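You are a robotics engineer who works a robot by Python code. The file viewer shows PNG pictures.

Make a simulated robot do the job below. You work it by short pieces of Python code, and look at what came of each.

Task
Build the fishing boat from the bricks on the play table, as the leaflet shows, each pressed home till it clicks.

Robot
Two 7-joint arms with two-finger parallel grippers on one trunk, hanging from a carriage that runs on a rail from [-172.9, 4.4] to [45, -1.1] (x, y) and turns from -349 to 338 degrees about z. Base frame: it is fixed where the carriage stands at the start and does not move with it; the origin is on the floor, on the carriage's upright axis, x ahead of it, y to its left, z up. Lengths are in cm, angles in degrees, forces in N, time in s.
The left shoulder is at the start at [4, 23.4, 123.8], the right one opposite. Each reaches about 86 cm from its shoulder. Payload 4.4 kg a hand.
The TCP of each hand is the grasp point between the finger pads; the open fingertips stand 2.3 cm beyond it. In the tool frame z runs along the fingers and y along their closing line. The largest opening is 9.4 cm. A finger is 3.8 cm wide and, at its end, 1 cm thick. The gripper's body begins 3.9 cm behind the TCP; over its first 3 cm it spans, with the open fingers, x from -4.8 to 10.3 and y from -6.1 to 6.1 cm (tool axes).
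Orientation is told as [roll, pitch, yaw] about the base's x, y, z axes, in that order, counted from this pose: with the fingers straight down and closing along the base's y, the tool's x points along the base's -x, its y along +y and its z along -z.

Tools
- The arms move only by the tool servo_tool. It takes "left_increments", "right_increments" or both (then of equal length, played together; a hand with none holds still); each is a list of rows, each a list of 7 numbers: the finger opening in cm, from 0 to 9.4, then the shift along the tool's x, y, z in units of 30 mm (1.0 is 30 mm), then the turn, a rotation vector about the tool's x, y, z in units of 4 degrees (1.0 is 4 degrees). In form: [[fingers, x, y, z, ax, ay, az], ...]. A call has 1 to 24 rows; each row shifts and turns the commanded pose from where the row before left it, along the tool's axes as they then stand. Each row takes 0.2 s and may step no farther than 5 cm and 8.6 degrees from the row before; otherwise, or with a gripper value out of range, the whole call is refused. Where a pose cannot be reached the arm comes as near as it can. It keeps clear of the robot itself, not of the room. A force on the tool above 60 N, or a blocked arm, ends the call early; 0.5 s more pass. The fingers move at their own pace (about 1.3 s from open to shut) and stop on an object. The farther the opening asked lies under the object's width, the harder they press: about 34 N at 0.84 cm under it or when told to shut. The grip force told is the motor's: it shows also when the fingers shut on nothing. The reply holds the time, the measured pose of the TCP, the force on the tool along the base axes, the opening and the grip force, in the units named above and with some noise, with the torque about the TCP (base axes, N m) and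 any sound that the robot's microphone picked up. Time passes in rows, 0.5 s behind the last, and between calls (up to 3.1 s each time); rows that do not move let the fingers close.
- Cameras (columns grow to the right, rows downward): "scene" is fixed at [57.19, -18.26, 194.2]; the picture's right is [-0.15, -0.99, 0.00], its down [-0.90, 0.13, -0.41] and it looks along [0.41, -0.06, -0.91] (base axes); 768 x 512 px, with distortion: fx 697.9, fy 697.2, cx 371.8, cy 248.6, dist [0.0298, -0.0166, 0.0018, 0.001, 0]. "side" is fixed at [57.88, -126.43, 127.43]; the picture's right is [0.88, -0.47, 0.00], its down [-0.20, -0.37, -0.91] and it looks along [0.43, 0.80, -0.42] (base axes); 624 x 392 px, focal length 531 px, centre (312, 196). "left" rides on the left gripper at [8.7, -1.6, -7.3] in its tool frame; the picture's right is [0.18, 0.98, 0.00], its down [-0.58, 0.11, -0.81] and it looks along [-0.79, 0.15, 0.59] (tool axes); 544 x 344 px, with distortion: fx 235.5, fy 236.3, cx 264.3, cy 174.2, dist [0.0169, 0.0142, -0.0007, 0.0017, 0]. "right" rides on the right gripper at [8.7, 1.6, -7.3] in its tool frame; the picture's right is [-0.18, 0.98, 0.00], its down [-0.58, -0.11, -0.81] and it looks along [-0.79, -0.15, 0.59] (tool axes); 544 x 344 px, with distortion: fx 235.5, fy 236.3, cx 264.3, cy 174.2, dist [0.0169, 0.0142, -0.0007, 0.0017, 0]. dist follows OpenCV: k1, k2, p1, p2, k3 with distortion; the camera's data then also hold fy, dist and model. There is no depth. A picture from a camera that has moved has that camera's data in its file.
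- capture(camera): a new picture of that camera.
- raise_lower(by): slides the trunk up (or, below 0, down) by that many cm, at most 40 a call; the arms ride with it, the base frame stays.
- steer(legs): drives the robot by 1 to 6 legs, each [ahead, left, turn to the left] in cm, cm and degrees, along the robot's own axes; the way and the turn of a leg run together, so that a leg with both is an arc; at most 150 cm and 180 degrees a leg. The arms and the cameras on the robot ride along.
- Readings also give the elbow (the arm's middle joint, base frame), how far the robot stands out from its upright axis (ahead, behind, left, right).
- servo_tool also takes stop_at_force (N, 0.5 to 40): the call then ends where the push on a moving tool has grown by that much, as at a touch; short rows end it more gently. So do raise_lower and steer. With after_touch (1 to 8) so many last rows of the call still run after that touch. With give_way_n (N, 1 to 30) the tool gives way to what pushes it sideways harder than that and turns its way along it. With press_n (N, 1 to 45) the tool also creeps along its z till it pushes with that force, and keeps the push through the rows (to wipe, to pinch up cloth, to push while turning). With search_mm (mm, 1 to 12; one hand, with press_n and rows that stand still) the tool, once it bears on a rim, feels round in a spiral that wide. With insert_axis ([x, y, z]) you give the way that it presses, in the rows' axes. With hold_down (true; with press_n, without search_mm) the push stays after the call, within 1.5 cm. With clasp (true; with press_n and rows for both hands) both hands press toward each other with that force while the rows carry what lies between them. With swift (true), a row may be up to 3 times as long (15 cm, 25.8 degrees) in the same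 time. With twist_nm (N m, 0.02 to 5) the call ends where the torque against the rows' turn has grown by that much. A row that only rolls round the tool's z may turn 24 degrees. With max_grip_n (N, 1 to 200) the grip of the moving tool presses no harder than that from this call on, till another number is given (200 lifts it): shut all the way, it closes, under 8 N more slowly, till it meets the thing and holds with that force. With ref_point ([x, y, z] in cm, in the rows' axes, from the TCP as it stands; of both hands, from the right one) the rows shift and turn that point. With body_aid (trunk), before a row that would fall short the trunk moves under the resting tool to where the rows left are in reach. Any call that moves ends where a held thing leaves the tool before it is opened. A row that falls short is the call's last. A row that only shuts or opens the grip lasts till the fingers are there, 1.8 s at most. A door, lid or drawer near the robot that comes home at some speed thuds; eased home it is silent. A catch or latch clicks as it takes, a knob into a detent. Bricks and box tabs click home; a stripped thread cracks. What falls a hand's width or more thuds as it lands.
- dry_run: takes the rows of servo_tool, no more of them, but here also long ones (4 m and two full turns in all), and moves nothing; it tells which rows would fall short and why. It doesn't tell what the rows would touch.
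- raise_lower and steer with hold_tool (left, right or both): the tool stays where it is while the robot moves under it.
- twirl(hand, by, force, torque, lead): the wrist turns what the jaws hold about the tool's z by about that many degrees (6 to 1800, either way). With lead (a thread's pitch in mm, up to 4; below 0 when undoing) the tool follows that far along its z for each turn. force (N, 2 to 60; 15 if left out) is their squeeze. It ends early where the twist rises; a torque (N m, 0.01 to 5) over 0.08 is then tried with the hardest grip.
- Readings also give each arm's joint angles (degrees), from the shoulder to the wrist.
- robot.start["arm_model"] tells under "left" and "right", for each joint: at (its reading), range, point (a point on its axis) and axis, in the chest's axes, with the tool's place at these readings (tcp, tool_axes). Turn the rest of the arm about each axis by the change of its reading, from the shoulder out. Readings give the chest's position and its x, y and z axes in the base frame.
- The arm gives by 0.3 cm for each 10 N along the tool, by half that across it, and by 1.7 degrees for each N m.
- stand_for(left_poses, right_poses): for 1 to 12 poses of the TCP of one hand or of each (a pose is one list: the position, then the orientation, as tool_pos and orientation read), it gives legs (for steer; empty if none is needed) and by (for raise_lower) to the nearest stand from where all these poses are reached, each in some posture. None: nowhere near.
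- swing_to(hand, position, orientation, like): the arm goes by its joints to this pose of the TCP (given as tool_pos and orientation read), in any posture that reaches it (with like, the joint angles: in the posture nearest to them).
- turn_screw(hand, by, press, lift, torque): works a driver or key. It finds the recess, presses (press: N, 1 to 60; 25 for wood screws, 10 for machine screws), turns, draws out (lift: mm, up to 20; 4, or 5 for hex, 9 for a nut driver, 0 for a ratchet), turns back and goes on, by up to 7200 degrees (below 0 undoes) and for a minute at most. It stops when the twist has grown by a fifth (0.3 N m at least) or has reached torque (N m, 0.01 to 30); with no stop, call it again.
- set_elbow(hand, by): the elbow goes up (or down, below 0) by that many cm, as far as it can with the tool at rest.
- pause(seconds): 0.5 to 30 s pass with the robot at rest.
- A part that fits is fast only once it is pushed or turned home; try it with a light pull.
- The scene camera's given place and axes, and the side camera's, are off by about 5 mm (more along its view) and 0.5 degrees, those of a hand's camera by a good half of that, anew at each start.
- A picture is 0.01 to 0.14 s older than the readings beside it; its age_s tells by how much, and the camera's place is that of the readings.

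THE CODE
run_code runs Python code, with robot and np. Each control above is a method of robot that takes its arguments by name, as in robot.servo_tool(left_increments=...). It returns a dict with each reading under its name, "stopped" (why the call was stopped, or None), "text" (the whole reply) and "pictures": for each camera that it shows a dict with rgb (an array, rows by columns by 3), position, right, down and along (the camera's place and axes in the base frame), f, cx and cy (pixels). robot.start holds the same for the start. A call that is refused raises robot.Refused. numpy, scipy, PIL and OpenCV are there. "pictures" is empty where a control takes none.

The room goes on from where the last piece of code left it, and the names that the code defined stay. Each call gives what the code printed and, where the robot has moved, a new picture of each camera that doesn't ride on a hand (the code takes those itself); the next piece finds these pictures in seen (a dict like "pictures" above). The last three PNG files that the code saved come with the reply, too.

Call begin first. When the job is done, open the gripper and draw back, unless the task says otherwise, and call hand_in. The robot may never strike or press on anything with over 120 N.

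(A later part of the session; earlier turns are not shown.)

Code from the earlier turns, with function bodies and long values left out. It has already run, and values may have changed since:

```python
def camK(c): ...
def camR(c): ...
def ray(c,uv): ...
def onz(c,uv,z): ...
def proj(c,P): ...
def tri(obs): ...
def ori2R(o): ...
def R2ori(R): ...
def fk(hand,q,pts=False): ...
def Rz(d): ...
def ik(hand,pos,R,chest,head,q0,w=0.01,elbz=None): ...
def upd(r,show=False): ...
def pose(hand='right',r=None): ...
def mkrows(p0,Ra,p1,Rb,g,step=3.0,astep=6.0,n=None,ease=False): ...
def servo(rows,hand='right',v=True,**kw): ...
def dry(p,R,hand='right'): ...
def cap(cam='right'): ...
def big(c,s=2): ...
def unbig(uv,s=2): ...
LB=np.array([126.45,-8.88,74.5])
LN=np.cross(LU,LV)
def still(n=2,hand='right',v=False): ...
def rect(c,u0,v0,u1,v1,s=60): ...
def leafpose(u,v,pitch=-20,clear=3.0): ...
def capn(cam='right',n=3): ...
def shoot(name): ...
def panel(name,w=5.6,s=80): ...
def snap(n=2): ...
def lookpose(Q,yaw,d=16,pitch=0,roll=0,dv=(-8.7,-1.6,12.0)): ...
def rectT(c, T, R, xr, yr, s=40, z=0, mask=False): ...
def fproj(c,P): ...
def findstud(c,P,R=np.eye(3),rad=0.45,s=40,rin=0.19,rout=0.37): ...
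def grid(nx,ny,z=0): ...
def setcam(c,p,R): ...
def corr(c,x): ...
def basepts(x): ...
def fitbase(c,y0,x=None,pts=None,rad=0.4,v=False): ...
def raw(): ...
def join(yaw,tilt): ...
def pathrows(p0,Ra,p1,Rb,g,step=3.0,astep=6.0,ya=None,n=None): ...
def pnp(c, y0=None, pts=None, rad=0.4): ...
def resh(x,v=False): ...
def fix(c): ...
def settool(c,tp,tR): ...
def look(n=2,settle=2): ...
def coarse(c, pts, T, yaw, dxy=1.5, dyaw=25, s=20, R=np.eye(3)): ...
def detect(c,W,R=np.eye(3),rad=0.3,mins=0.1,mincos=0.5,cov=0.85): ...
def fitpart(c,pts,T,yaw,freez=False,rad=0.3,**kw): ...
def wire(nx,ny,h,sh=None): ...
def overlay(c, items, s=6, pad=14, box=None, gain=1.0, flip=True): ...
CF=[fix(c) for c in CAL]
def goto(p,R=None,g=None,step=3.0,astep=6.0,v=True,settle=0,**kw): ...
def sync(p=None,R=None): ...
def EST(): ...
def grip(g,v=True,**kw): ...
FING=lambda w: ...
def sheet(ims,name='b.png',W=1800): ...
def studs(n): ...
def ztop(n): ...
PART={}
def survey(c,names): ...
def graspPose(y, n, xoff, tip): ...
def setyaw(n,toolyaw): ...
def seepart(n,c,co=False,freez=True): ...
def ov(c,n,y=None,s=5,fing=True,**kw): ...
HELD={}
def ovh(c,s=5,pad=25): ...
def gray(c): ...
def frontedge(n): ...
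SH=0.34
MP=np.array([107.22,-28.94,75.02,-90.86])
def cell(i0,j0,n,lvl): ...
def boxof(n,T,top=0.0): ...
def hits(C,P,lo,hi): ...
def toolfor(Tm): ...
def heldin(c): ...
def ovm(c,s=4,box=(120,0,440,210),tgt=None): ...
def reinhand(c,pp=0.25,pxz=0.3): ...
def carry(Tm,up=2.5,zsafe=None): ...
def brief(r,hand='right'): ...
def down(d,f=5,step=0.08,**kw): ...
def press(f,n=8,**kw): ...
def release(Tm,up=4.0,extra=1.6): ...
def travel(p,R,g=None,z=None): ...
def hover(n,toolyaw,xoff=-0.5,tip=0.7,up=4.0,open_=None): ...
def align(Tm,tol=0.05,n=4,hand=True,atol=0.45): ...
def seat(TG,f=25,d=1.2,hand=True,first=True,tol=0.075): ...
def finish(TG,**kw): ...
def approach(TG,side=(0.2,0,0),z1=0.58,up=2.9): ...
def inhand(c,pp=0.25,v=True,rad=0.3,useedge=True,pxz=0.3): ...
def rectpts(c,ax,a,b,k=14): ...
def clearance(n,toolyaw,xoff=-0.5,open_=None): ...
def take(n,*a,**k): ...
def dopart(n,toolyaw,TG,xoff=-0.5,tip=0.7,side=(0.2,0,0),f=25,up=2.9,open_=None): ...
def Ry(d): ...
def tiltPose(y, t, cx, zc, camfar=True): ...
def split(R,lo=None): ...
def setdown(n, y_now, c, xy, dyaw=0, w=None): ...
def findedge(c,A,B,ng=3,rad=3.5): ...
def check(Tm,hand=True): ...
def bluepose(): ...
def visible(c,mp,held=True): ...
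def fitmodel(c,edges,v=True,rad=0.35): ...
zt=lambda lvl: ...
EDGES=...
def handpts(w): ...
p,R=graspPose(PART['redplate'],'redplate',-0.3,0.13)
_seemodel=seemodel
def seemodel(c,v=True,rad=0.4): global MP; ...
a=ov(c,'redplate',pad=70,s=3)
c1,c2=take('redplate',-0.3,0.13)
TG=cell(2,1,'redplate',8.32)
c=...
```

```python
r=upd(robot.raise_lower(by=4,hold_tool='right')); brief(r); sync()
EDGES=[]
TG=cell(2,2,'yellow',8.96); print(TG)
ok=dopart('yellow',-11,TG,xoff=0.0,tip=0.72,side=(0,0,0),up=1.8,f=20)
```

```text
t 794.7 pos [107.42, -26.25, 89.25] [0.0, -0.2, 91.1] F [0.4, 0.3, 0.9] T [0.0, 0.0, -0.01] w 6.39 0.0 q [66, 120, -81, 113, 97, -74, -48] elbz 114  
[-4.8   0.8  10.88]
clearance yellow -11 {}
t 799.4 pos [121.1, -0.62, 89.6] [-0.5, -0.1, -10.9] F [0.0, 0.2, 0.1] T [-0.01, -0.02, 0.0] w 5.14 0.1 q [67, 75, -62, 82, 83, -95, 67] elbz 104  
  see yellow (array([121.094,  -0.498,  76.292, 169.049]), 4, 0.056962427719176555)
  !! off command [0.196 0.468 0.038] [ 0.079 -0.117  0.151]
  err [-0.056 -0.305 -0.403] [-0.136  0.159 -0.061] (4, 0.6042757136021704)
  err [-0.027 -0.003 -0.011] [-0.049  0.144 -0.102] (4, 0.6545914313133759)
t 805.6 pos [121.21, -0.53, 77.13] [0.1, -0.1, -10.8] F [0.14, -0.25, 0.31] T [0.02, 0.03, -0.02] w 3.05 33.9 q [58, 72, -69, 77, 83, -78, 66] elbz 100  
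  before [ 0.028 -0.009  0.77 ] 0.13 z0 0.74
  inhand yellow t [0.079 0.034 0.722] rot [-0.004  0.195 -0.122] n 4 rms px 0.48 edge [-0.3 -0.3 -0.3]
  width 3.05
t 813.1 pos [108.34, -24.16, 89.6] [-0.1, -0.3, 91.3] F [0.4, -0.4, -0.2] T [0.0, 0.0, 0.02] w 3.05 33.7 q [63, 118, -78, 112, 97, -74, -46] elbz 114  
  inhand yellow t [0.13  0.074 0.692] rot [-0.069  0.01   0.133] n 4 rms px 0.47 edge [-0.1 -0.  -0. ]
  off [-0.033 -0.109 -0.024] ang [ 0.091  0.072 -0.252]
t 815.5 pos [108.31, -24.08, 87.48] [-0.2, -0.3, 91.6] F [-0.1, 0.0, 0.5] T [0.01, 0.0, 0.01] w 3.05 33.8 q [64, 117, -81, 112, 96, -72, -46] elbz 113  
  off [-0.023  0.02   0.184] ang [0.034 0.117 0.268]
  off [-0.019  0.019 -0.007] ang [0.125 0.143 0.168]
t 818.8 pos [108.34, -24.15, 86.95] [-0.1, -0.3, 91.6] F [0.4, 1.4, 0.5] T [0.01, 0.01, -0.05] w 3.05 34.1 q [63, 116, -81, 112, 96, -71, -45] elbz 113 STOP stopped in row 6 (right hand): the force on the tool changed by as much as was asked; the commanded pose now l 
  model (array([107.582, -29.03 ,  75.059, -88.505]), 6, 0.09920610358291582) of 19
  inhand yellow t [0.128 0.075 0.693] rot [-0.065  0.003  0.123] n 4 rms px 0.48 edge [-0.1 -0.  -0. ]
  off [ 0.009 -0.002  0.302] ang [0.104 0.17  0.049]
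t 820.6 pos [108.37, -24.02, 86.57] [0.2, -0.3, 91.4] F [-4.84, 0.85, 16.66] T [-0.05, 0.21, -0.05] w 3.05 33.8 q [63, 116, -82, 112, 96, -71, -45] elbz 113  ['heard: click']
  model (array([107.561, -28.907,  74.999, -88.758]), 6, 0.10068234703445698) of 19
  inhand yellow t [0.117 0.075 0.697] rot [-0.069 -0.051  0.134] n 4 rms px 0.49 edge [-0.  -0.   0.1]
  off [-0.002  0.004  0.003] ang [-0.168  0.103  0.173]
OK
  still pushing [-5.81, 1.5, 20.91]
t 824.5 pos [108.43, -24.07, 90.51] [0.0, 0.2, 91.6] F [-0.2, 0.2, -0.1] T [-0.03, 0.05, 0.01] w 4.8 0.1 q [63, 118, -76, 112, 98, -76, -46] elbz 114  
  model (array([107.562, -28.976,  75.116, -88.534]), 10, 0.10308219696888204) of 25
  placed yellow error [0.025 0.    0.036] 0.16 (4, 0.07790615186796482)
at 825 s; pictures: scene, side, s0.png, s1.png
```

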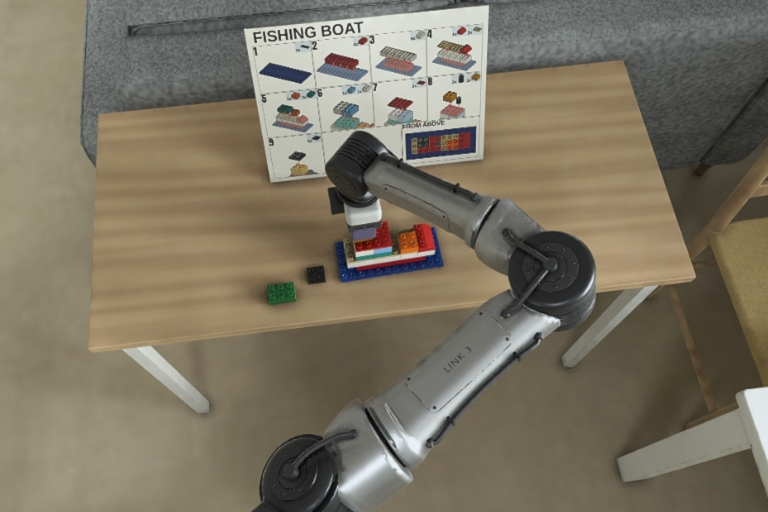

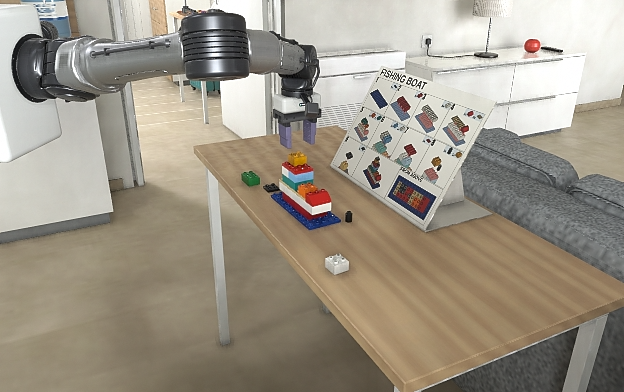

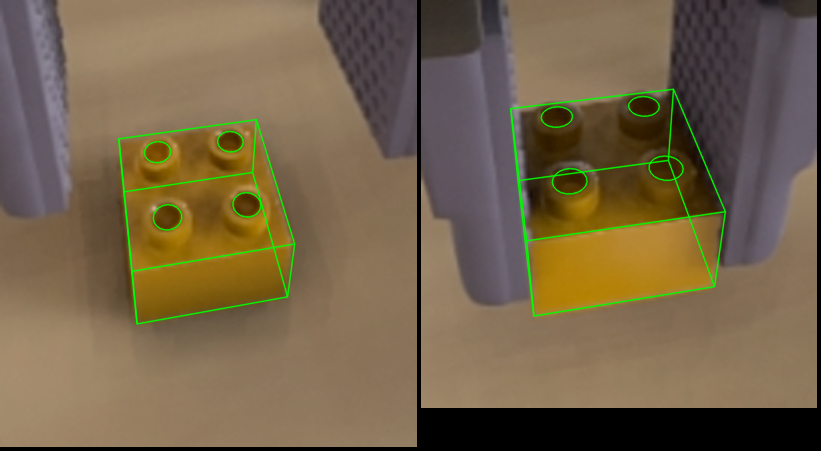

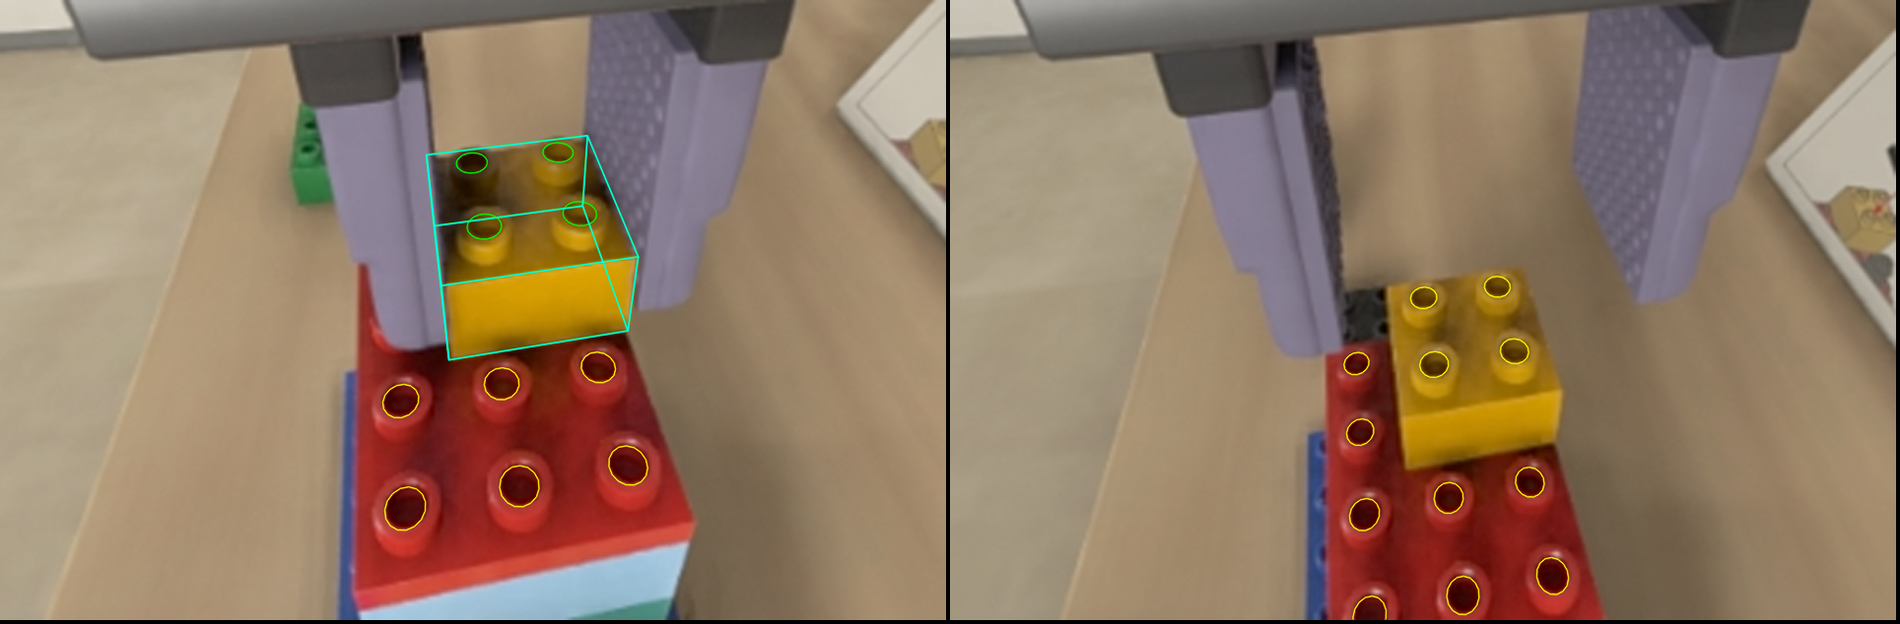

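```python
_wire=wire
def wire(nx,ny,h,sh=None):
    if nx*ny>1: return _wire(nx,ny,h,sh)
    t=np.linspace(0,2*np.pi,30); C=lambda r,z: np.c_[r*np.cos(t),r*np.sin(t),0*t+z]
    return [C(0.28,0),C(0.78,-SH),C(0.78,-SH-h)]
n='blackround'; obs=[]
for k in (3,7,9,10):
    c=CF[k]; b=coarse(c,studs(n),np.array([113.6,-38.8,76.3]),0,dxy=0.8,dyaw=0); f=findstud(c,b[1],rad=0.3); print(k,b,f)
    if f and b[0]>0.6: obs.append((c,f[1]))
P,e=tri(obs); print(P,e)
PART[n]=np.r_[P[:2],76.3,0.]
for ty in (120,135,150):
    PART[n][3]=ty+180; clearance(n,ty,-0.8,3.0)
PART[n][3]=135+180
c=hover(n,135,-0.8,0.7,up=5,open_=3.0)
sheet([ov(c,n,pad=70,s=4)],'s0.png')
```

```text
3 (np.float32(0.99024904), array([113.65, -38.75,  76.3 ]), np.float64(0.0)) None
7 (np.float32(0.96629167), array([113.55, -38.8 ,  76.3 ]), np.float64(0.0)) (array([113.548, -38.766,  76.3  ]), array([140.414,  88.443]), 0.6291704773902893, 1.0)
9 (np.float32(0.97413856), array([113.5 , -38.85,  76.3 ]), np.float64(0.0)) (array([113.467, -38.827,  76.3  ]), array([253.999, 191.054]), 0.5872184634208679, 1.0)
10 (np.float32(0.9907795), array([113.6, -38.9,  76.3]), np.float64(0.0)) (array([113.591, -38.878,  76.3  ]), array([329.764, 176.267]), 0.6809842586517334, 1.0)
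[113.525 -38.793  76.327] [array([-0.4, -0.3]), array([0.6, 0.2]), array([-0.5, -0.2])]
clearance blackround 120 {'base': 0.12}
clearance blackround 135 {'base': 0.6}
clearance blackround 150 {'base': 1.07}
t 827.7 pos [113.78, -39.47, 91.52] [-0.2, -0.2, 135.1] F [-0.9, -0.2, 0.1] T [0.01, 0.01, 0.01] w 3.04 0.1 q [68, 120, -82, 87, 102, -80, -118] elbz 113  
  see blackround (array([113.54 , -38.799,  76.3  , 315.   ]), 1, 9.947192267934418e-12)
at 830 s; pictures: scene, side, s0.png
```

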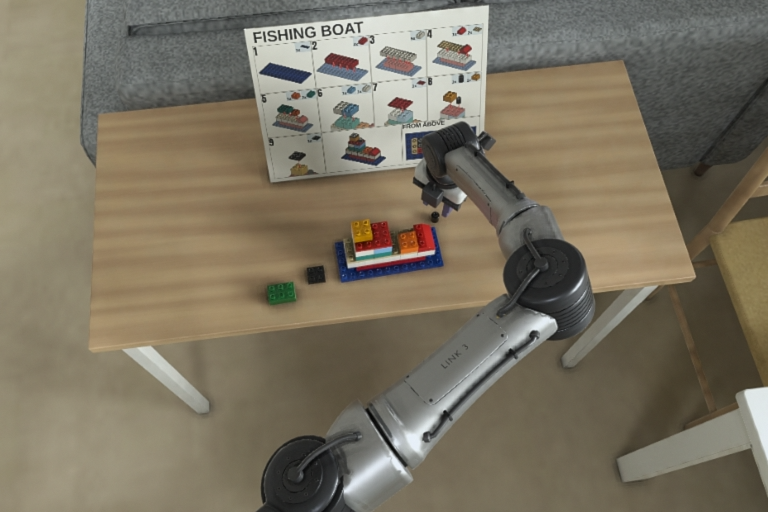

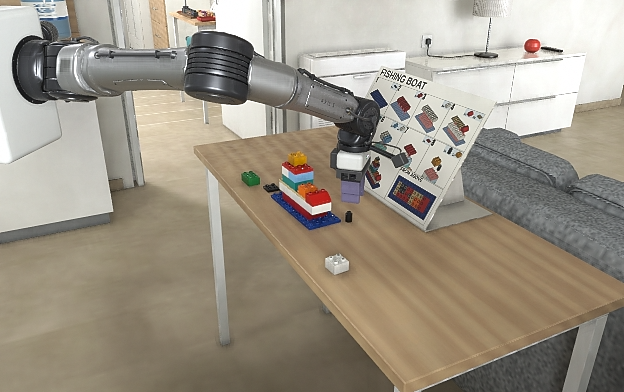

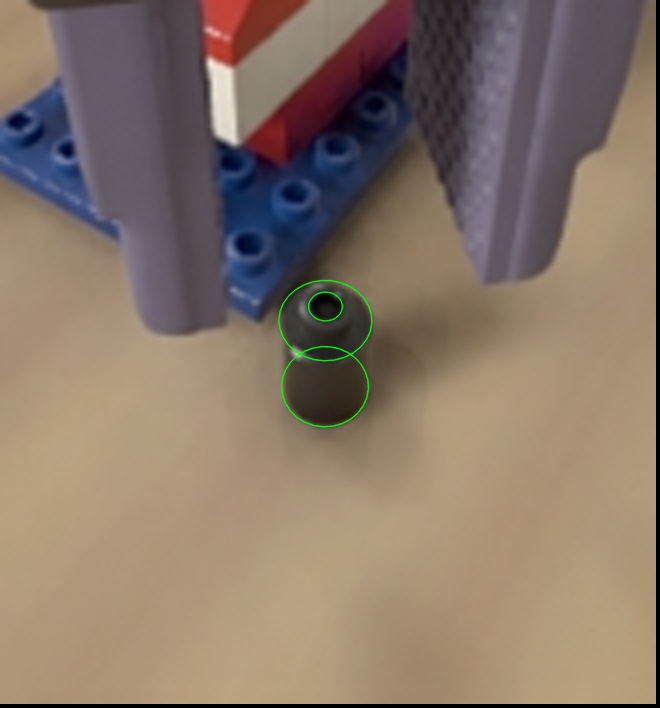

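```python
p,R=graspPose(PART[n],n,-0.8,0.72)
r=goto(p+[0,0,0.35],R,step=0.4,stop_at_force=3,g=2.8)
assert not r['stopped']
c1,c2=take(n,-0.8,0.72,gap=0.9,lift=5.0)
sheet([ov(c1,n,pad=60,s=4),ovh(c2,4,60)],'s0.png')
```

```text
t 832.8 pos [114.08, -39.48, 77.47] [-0.1, -0.2, 135.1] F [0.0, 0.4, -0.1] T [-0.02, 0.0, 0.03] w 2.86 0.2 q [70, 113, -104, 82, 104, -59, -120] elbz 110  
  err [ 0.019  0.147 -0.442] [-0.141  0.026 -0.037] (1, 0.0)
  err [-0.031 -0.101  0.038] [-0.137  0.01   0.068] (1, 0.0)
  err [ 0.03  -0.063  0.098] [-0.21  -0.026 -0.003] (1, 0.0)
t 837.3 pos [114.08, -39.29, 77.0] [-0.2, -0.1, 135.1] F [-0.03, -0.14, 0.18] T [0.02, -0.03, 0.01] w 1.45 33.6 q [70, 112, -105, 82, 104, -59, -120] elbz 110  
  before [-0.733  0.025  0.664] 0.17 z0 0.621
  inhand blackround t [-0.749  0.073  0.622] rot [-0.     0.167 -0.   ] n 1 rms px 0.06 edge []
  width 1.45
at 839 s; pictures: scene, side, s0.png
```

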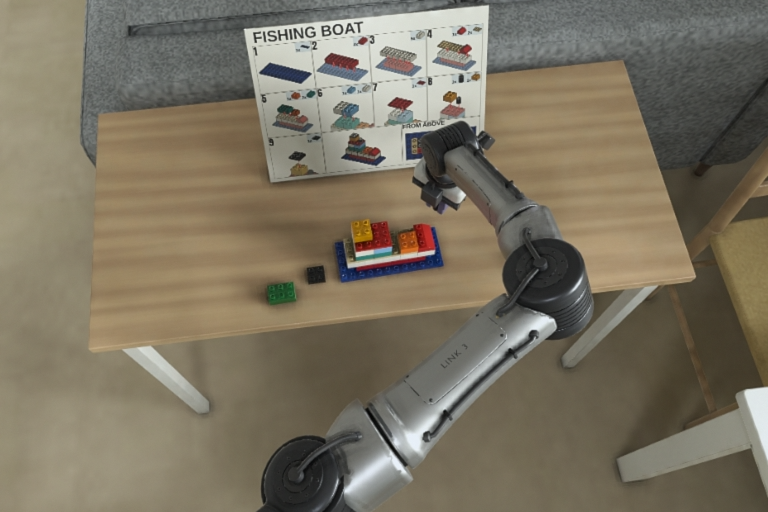

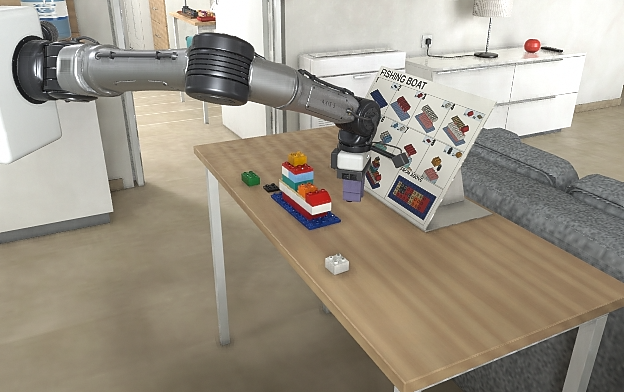

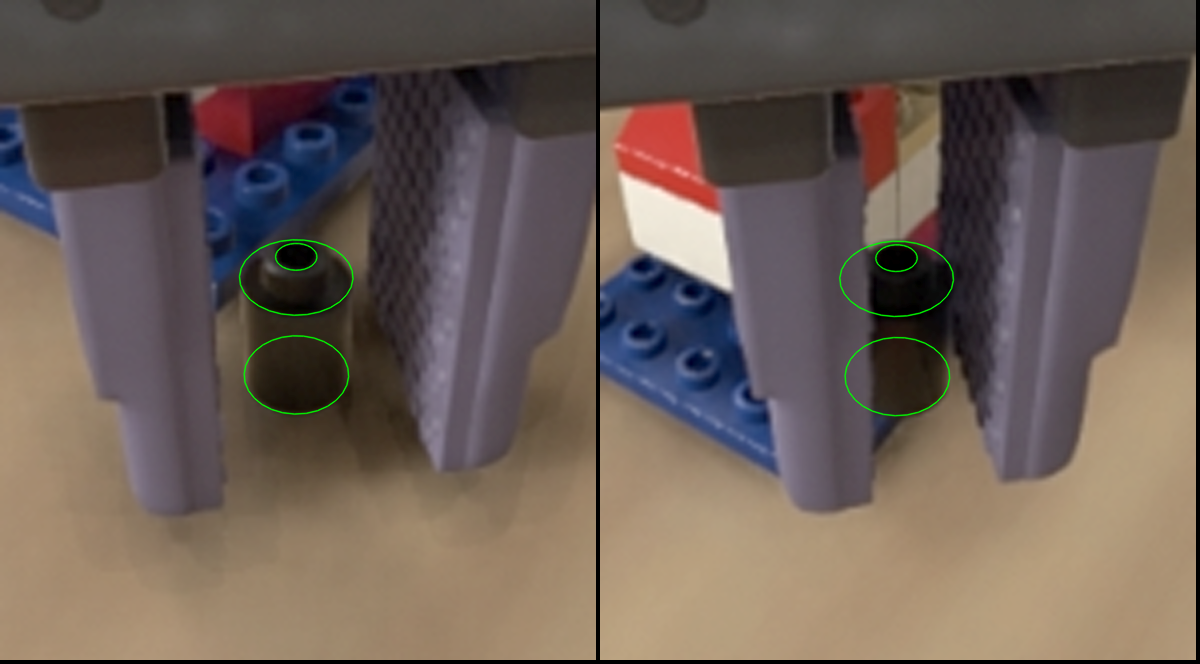

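```python
HELD['t']=np.array([-0.725,0.05,0.60])
_reinhand=reinhand
def reinhand(c,*a,**k):
    if HELD['n']=='blackround': return None
    return _reinhand(c,*a,**k)
TG=cell(5,2,'blackround',8.96); print(TG)
c=approach(TG,side=(0,0,0),up=1.8)
if c is None: c=check(TG)
seemodel(c)
sheet([ovm(c,tgt=('blackround',TG),s=4)],'s1.png')
```

```text
[-0.8   0.   10.88]
t 842.8 pos [107.63, -28.87, 91.57] [0.0, 0.0, 91.2] F [0.2, 0.6, 0.4] T [0.03, 0.0, -0.02] w 1.45 33.8 q [64, 123, -78, 110, 100, -76, -54] elbz 115  
  off [0.179 0.029 0.189] ang [-0.036 -0.181 -0.302]
  off [ 0.027  0.058 -0.063] ang [-0.029 -0.279  0.106]
t 847.2 pos [107.44, -28.69, 87.32] [-0.1, -0.5, 92.1] F [-0.4, 0.5, 0.4] T [-0.01, 0.04, 0.02] w 1.45 34.3 q [64, 122, -84, 110, 98, -69, -53] elbz 115  
  off [-0.201 -0.048  0.043] ang [0.067 0.319 0.364]
  off [ 0.02  -0.08  -0.047] ang [0.071 0.336 0.35 ]
  off [-0.074  0.039  0.039] ang [0.065 0.291 0.314]
  off [0.028 0.016 0.023] ang [0.063 0.3   0.376]
  model (array([107.475, -28.996,  75.122, -88.437]), 9, 0.24015685938051393) of 23
at 851 s; pictures: scene, side, s1.png
```

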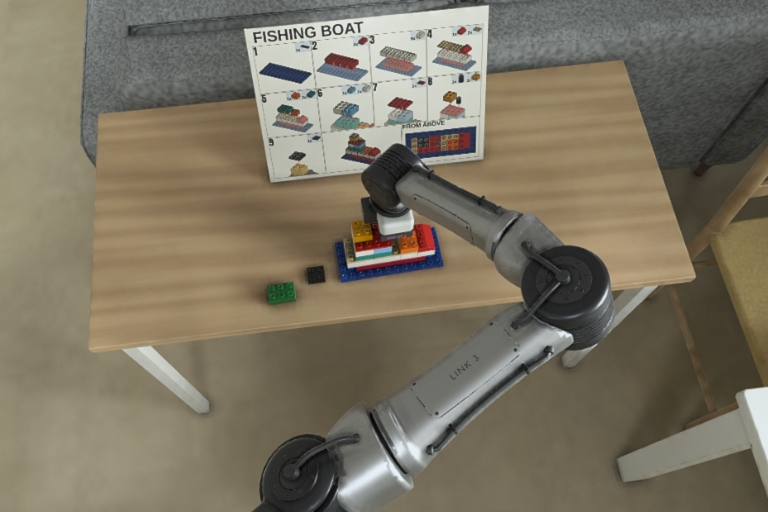

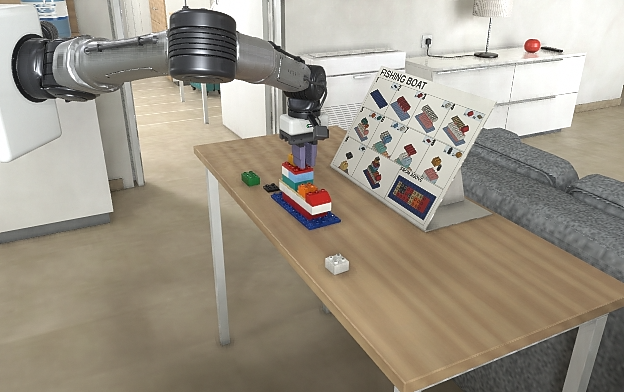

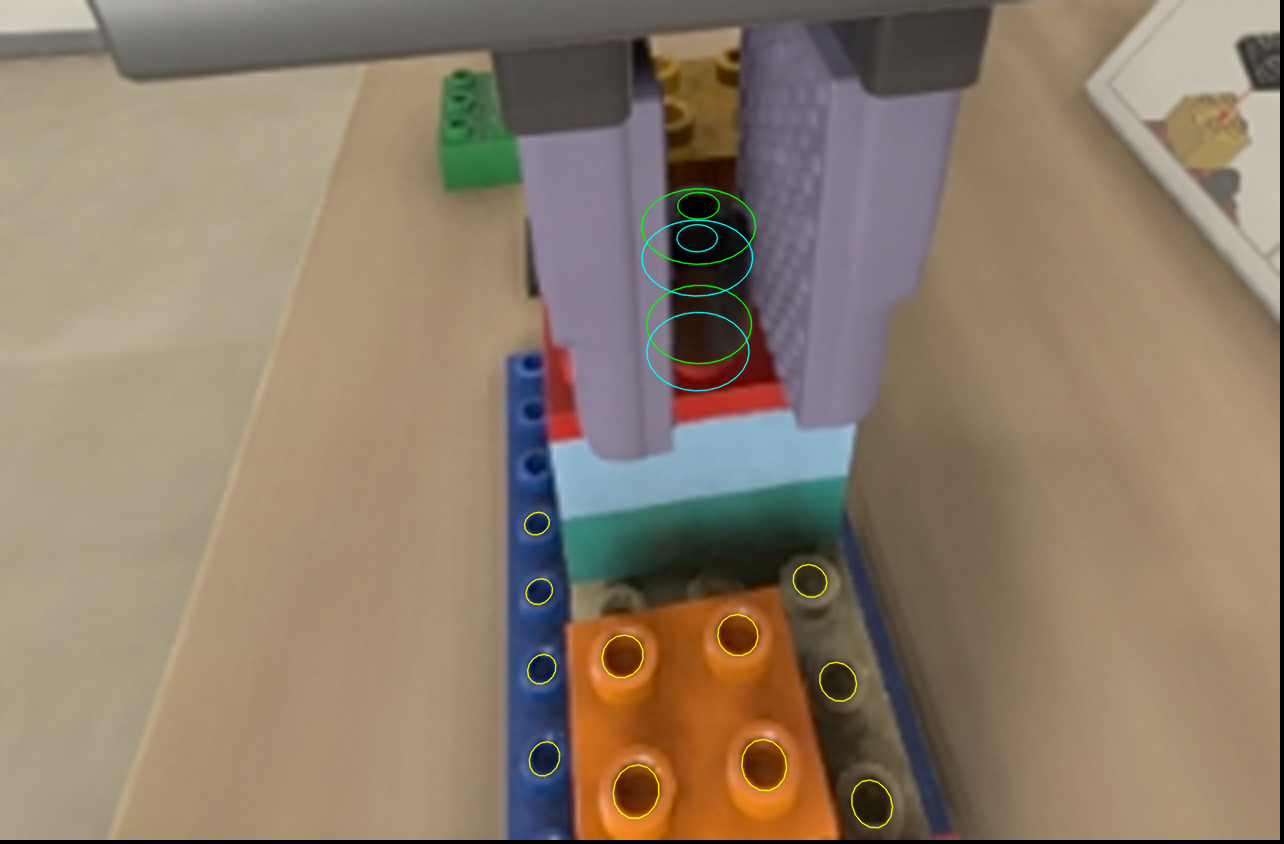

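```python
r=down(1.0,3.5); clicked='click' in r['text']
c=check(TG); T,a=heldin(c); e=T-TG
if np.abs(e[:2]).max()<0.09 and e[2]<0.45:
    r=press(12); clicked|='click' in r['text']; c=check(TG)
print(clicked)
sheet([ovm(c,tgt=('blackround',TG),s=4)],'s1.png')
```

```text
t 852.3 pos [107.54, -29.07, 86.96] [-0.1, -0.4, 92.0] F [-0.7, 0.4, -0.1] T [0.0, 0.0, -0.02] w 1.45 33.6 q [64, 122, -85, 110, 98, -69, -54] elbz 114 STOP stopped in row 6 (right hand): the force on the tool changed by as much as was asked; the commanded pose now l 
  model (array([107.513, -28.98 ,  75.103, -88.353]), 10, 0.25789412284347735) of 23
  off [ 0.083 -0.022  0.441] ang [0.073 0.248 0.309]
t 854.0 pos [107.56, -29.09, 86.95] [-0.2, -0.7, 92.0] F [-3.43, 0.42, 11.51] T [0.1, 0.02, 0.04] w 1.45 34.0 q [64, 122, -85, 110, 98, -69, -54] elbz 115  
  model (array([107.607, -28.985,  75.115, -88.467]), 10, 0.26023504358875155) of 23
  off [ 0.097 -0.022  0.44 ] ang [0.176 0.496 0.387]
False
at 854 s; pictures: scene, side, s1.png
```

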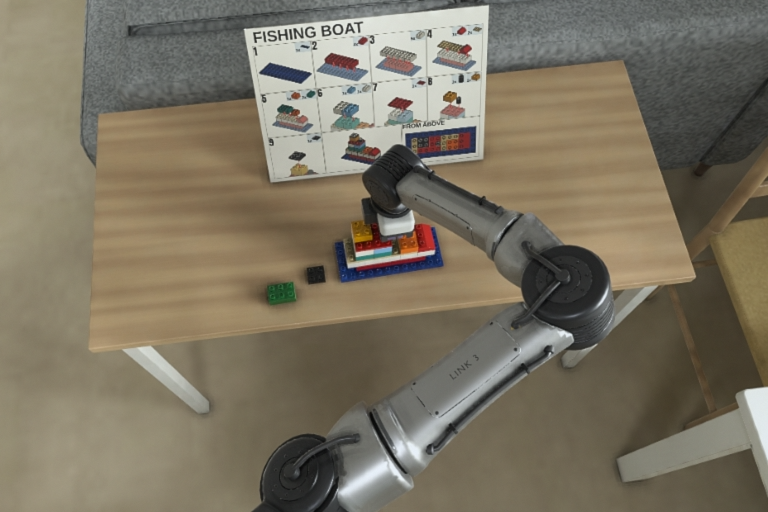

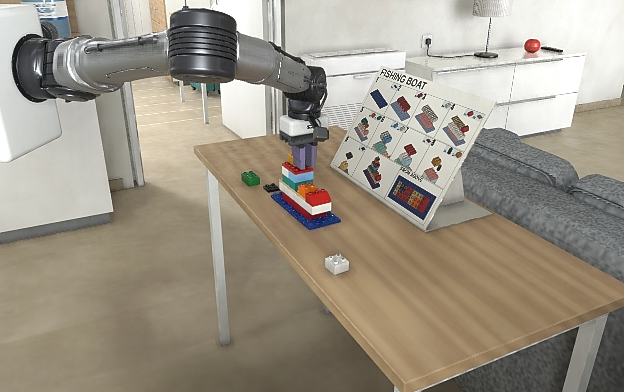

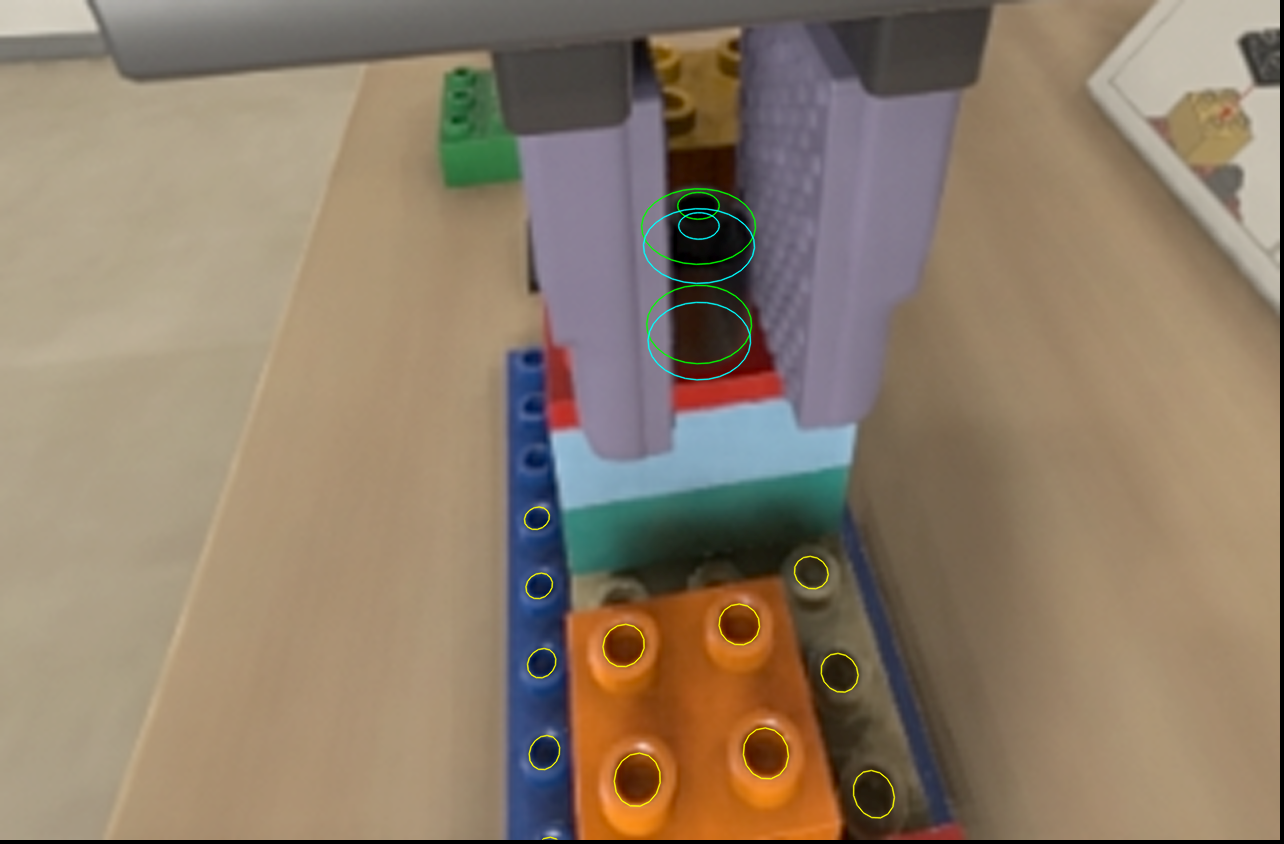

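```python
servo([[0,0,0,-0.55/3,0,0,0],[0,0,0,0,0,0,0]]); sync()
c=align(TG+[-0.03,0,0.55],hand=False,tol=0.03,n=5)
r=down(0.9,3.5); clicked='click' in r['text']
c=check(TG); T,a=heldin(c); e=T-TG
if np.abs(e[:2]).max()<0.07 and e[2]<0.47:
    r=press(12); clicked|='click' in r['text']; c=check(TG)
print(clicked)
sheet([ovm(c,tgt=('blackround',TG),s=4)],'s1.png')
```

```text
t 854.6 pos [107.73, -29.12, 87.0] [0.0, -0.4, 92.0] F [0.0, 0.0, -0.5] T [0.02, 0.0, 0.01] w 1.45 33.8 q [64, 122, -85, 110, 98, -69, -54] elbz 114  
  off [ 0.01   0.003 -0.146] ang [0.06  0.334 0.319]
  off [ 0.125 -0.015 -0.006] ang [0.067 0.325 0.334]
  off [ 0.027 -0.002  0.102] ang [0.076 0.29  0.302]
t 859.0 pos [107.49, -28.92, 86.9] [0.0, -0.5, 92.0] F [0.3, 0.4, 0.2] T [0.0, 0.0, -0.01] w 1.45 34.3 q [64, 122, -85, 110, 98, -68, -53] elbz 114 STOP stopped in row 8 (right hand): the force on the tool changed by as much as was asked; the commanded pose now l 
  model (array([107.452, -28.99 ,  75.067, -88.366]), 10, 0.27579237669907825) of 24
  off [0.004 0.042 0.301] ang [0.029 0.238 0.337]
t 861.0 pos [107.53, -29.02, 86.67] [0.1, -0.5, 92.0] F [-2.64, 0.03, 9.65] T [0.02, 0.11, 0.03] w 1.45 34.3 q [63, 121, -85, 110, 98, -68, -53] elbz 114  ['heard: click']
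  model (array([107.48 , -28.936,  75.179, -88.448]), 10, 0.21728940591075363) of 23
  off [-0.003  0.061 -0.007] ang [-0.018  0.391  0.419]
True
at 861 s; pictures: scene, side, s1.png
```

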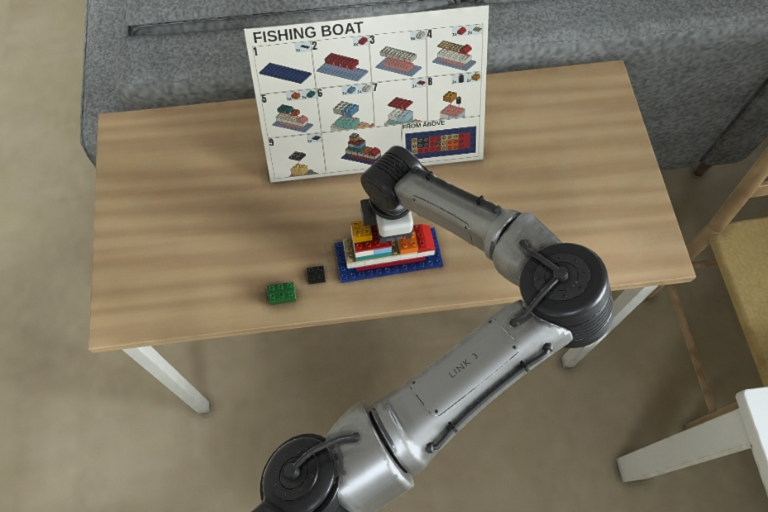

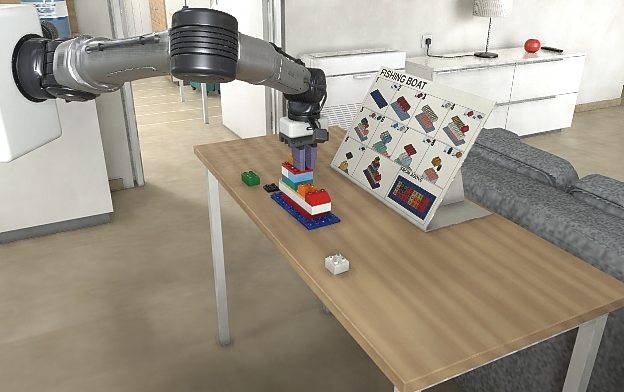

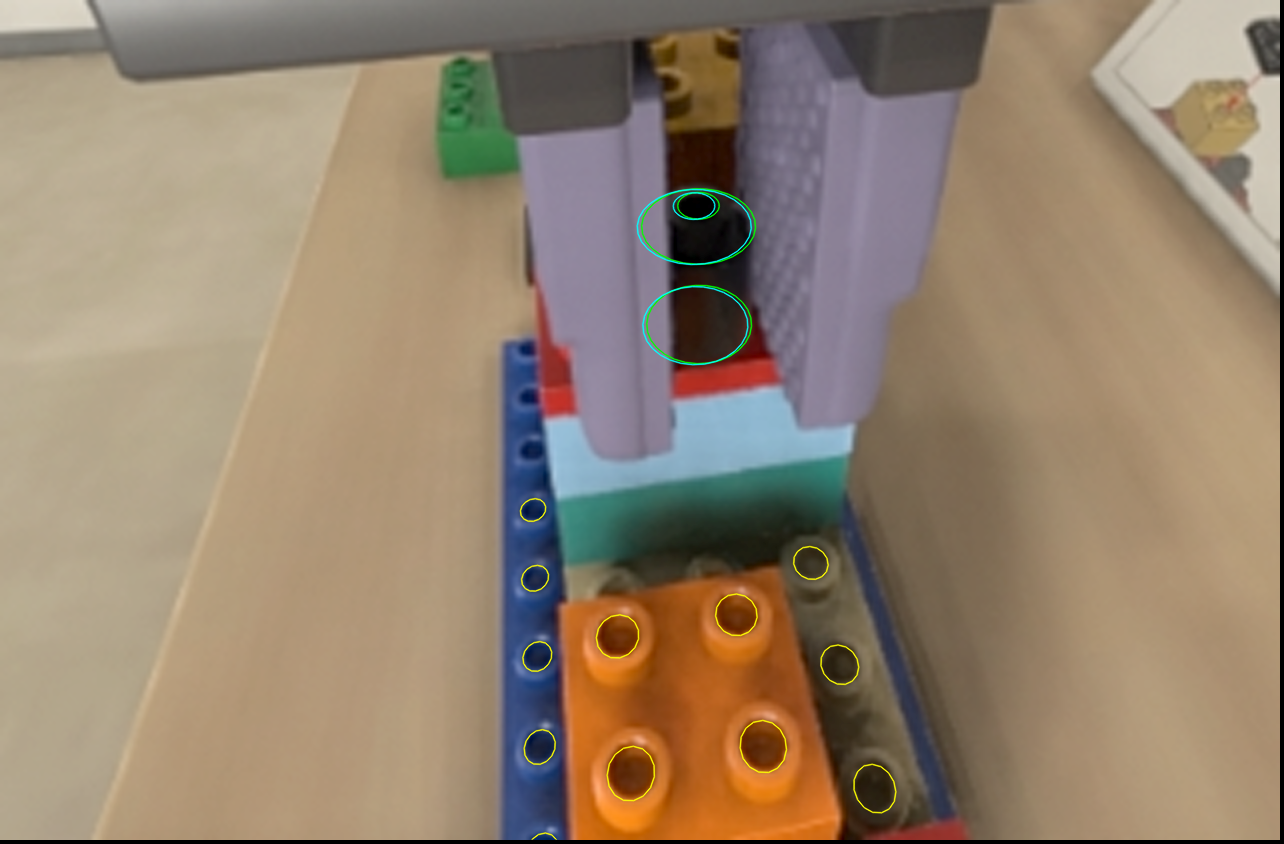

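```python
c=release(TG,up=4.5); a=ovm(c,s=3)
n='blackplate'
goto([105.5,-12,92],[0,0,0],g=4.8)
clearance(n,-90,-0.3,4.8)
y=setyaw(n,-90); p,R=graspPose(y,n,-0.3,0.15); print(p,dry(p+[0,0,15],R))
c=hover(n,-90,-0.3,0.15,up=5.0,open_=4.8)
sheet([a,ov(c,n,pad=60,s=3)],'s0.png')
```

```text
still pushing [-4.12, -0.66, 13.33]
t 864.3 pos [107.46, -28.73, 90.99] [-0.1, 0.1, 91.7] F [-0.5, 0.5, 0.4] T [-0.02, 0.0, -0.02] w 3.27 0.0 q [62, 124, -78, 111, 100, -74, -53] elbz 116  
  model (array([107.405, -28.777,  75.073, -88.355]), 16, 0.21453728991398122) of 32
  placed blackround error [-0.002  0.016 -0.   ] 0.0 (1, 5.0242958677880804e-14)
t 868.7 pos [105.32, -12.21, 91.97] [0.2, 0.1, 0.1] F [-0.8, 0.4, -0.5] T [-0.04, 0.02, -0.01] w 4.84 0.0 q [54, 108, -59, 121, 97, -81, 67] elbz 113  
clearance blackplate -90 {'green': 2.0, 'base': 2.4}
[105.626 -14.806  76.49 ] every row is in reach
t 872.3 pos [105.62, -14.99, 91.46] [0.0, 0.2, -90.5] F [0.5, 0.1, -0.4] T [-0.03, -0.02, 0.01] w 4.84 0.0 q [52, 112, -61, 121, 98, -77, 152] elbz 115  
  see blackplate (array([105.491, -15.129,  75.042,  90.078]), 4, 0.013501884433101996)
at 875 s; pictures: scene, side, s0.png
```

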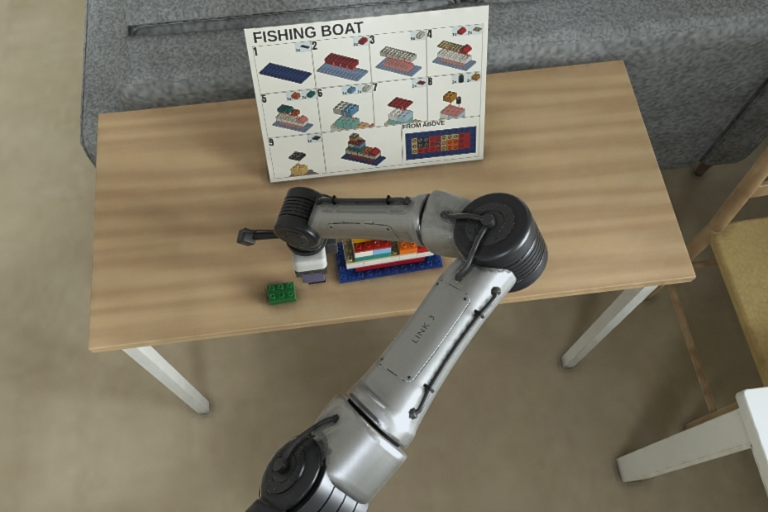

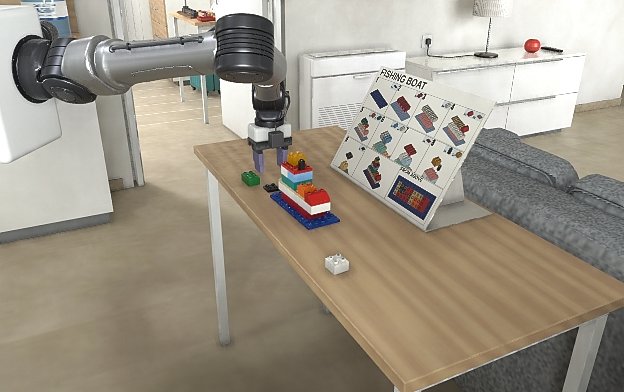

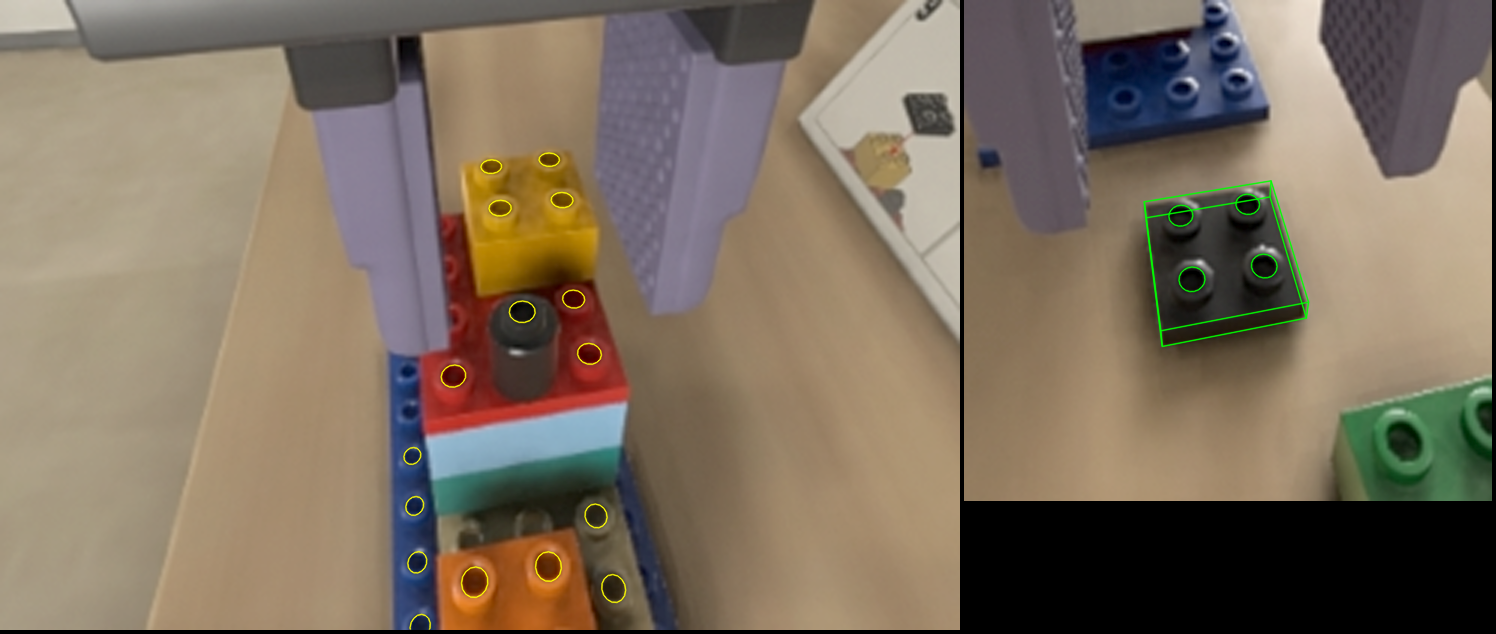

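```python
p,R=graspPose(PART[n],n,-0.3,0.17)
r=goto(p+[0,0,0.6],R,step=0.4,stop_at_force=3)
assert not r['stopped']
c1,c2=take(n,-0.3,0.17,lift=6.0); HELD['z0']+=0.05
p0,Ra=EST(); goto([p0[0],p0[1]+1.5,92],Ra)
goto([107,-15,92],[0,0,91.6])
c3=look(); sync(c3['TP'],c3['TR']); reinhand(c3)
sheet([ov(c1,n,pad=40,s=3),ovh(c2,3,40),ovh(c3,3,40)],'s0.png')
```

```text
t 877.4 pos [105.51, -15.05, 77.25] [0.1, 0.2, -89.9] F [0.3, 0.6, 0.5] T [-0.03, 0.0, 0.0] w 4.84 0.1 q [43, 104, -76, 117, 85, -57, 157] elbz 111  
  err [-0.086  0.114 -0.415] [-0.109  0.091 -0.119] (4, 0.03621913594908814)
  err [0.004 0.157 0.032] [-0.199 -0.443 -0.122] (4, 0.10093085105859917)
  err [-0.011  0.003  0.016] [-0.123  0.079 -0.085] (4, 0.08562827857003276)
t 882.0 pos [105.6, -15.02, 76.5] [0.1, 0.1, -89.8] F [-0.29, 0.25, -0.01] T [-0.01, 0.02, -0.01] w 3.11 33.9 q [43, 103, -76, 116, 84, -57, 157] elbz 111  
  before [-0.3   -0.014  1.473] -0.12 z0 1.417
  inhand blackplate t [-0.266  0.041  1.419] rot [ 0.012 -0.136 -0.042] n 4 rms px 0.22 edge [-0.2 -0.1 -0.1]
  width 3.11
t 885.4 pos [105.61, -13.36, 92.05] [0.1, -0.2, -89.8] F [-0.1, -0.2, -0.1] T [-0.01, -0.02, -0.02] w 3.11 33.9 q [54, 109, -61, 121, 96, -80, 155] elbz 114  
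t 892.8 pos [107.01, -15.05, 92.0] [0.1, -0.2, 91.6] F [0.7, 0.3, -1.1] T [-0.01, 0.02, -0.01] w 3.11 34.2 q [58, 110, -65, 118, 97, -80, -31] elbz 113  
  inhand blackplate t [-0.254  0.059  1.417] rot [-0.01  -0.22  -0.043] n 4 rms px 0.2 edge [-0.1 -0.  -0. ]
at 893 s; pictures: scene, side, s0.png
```

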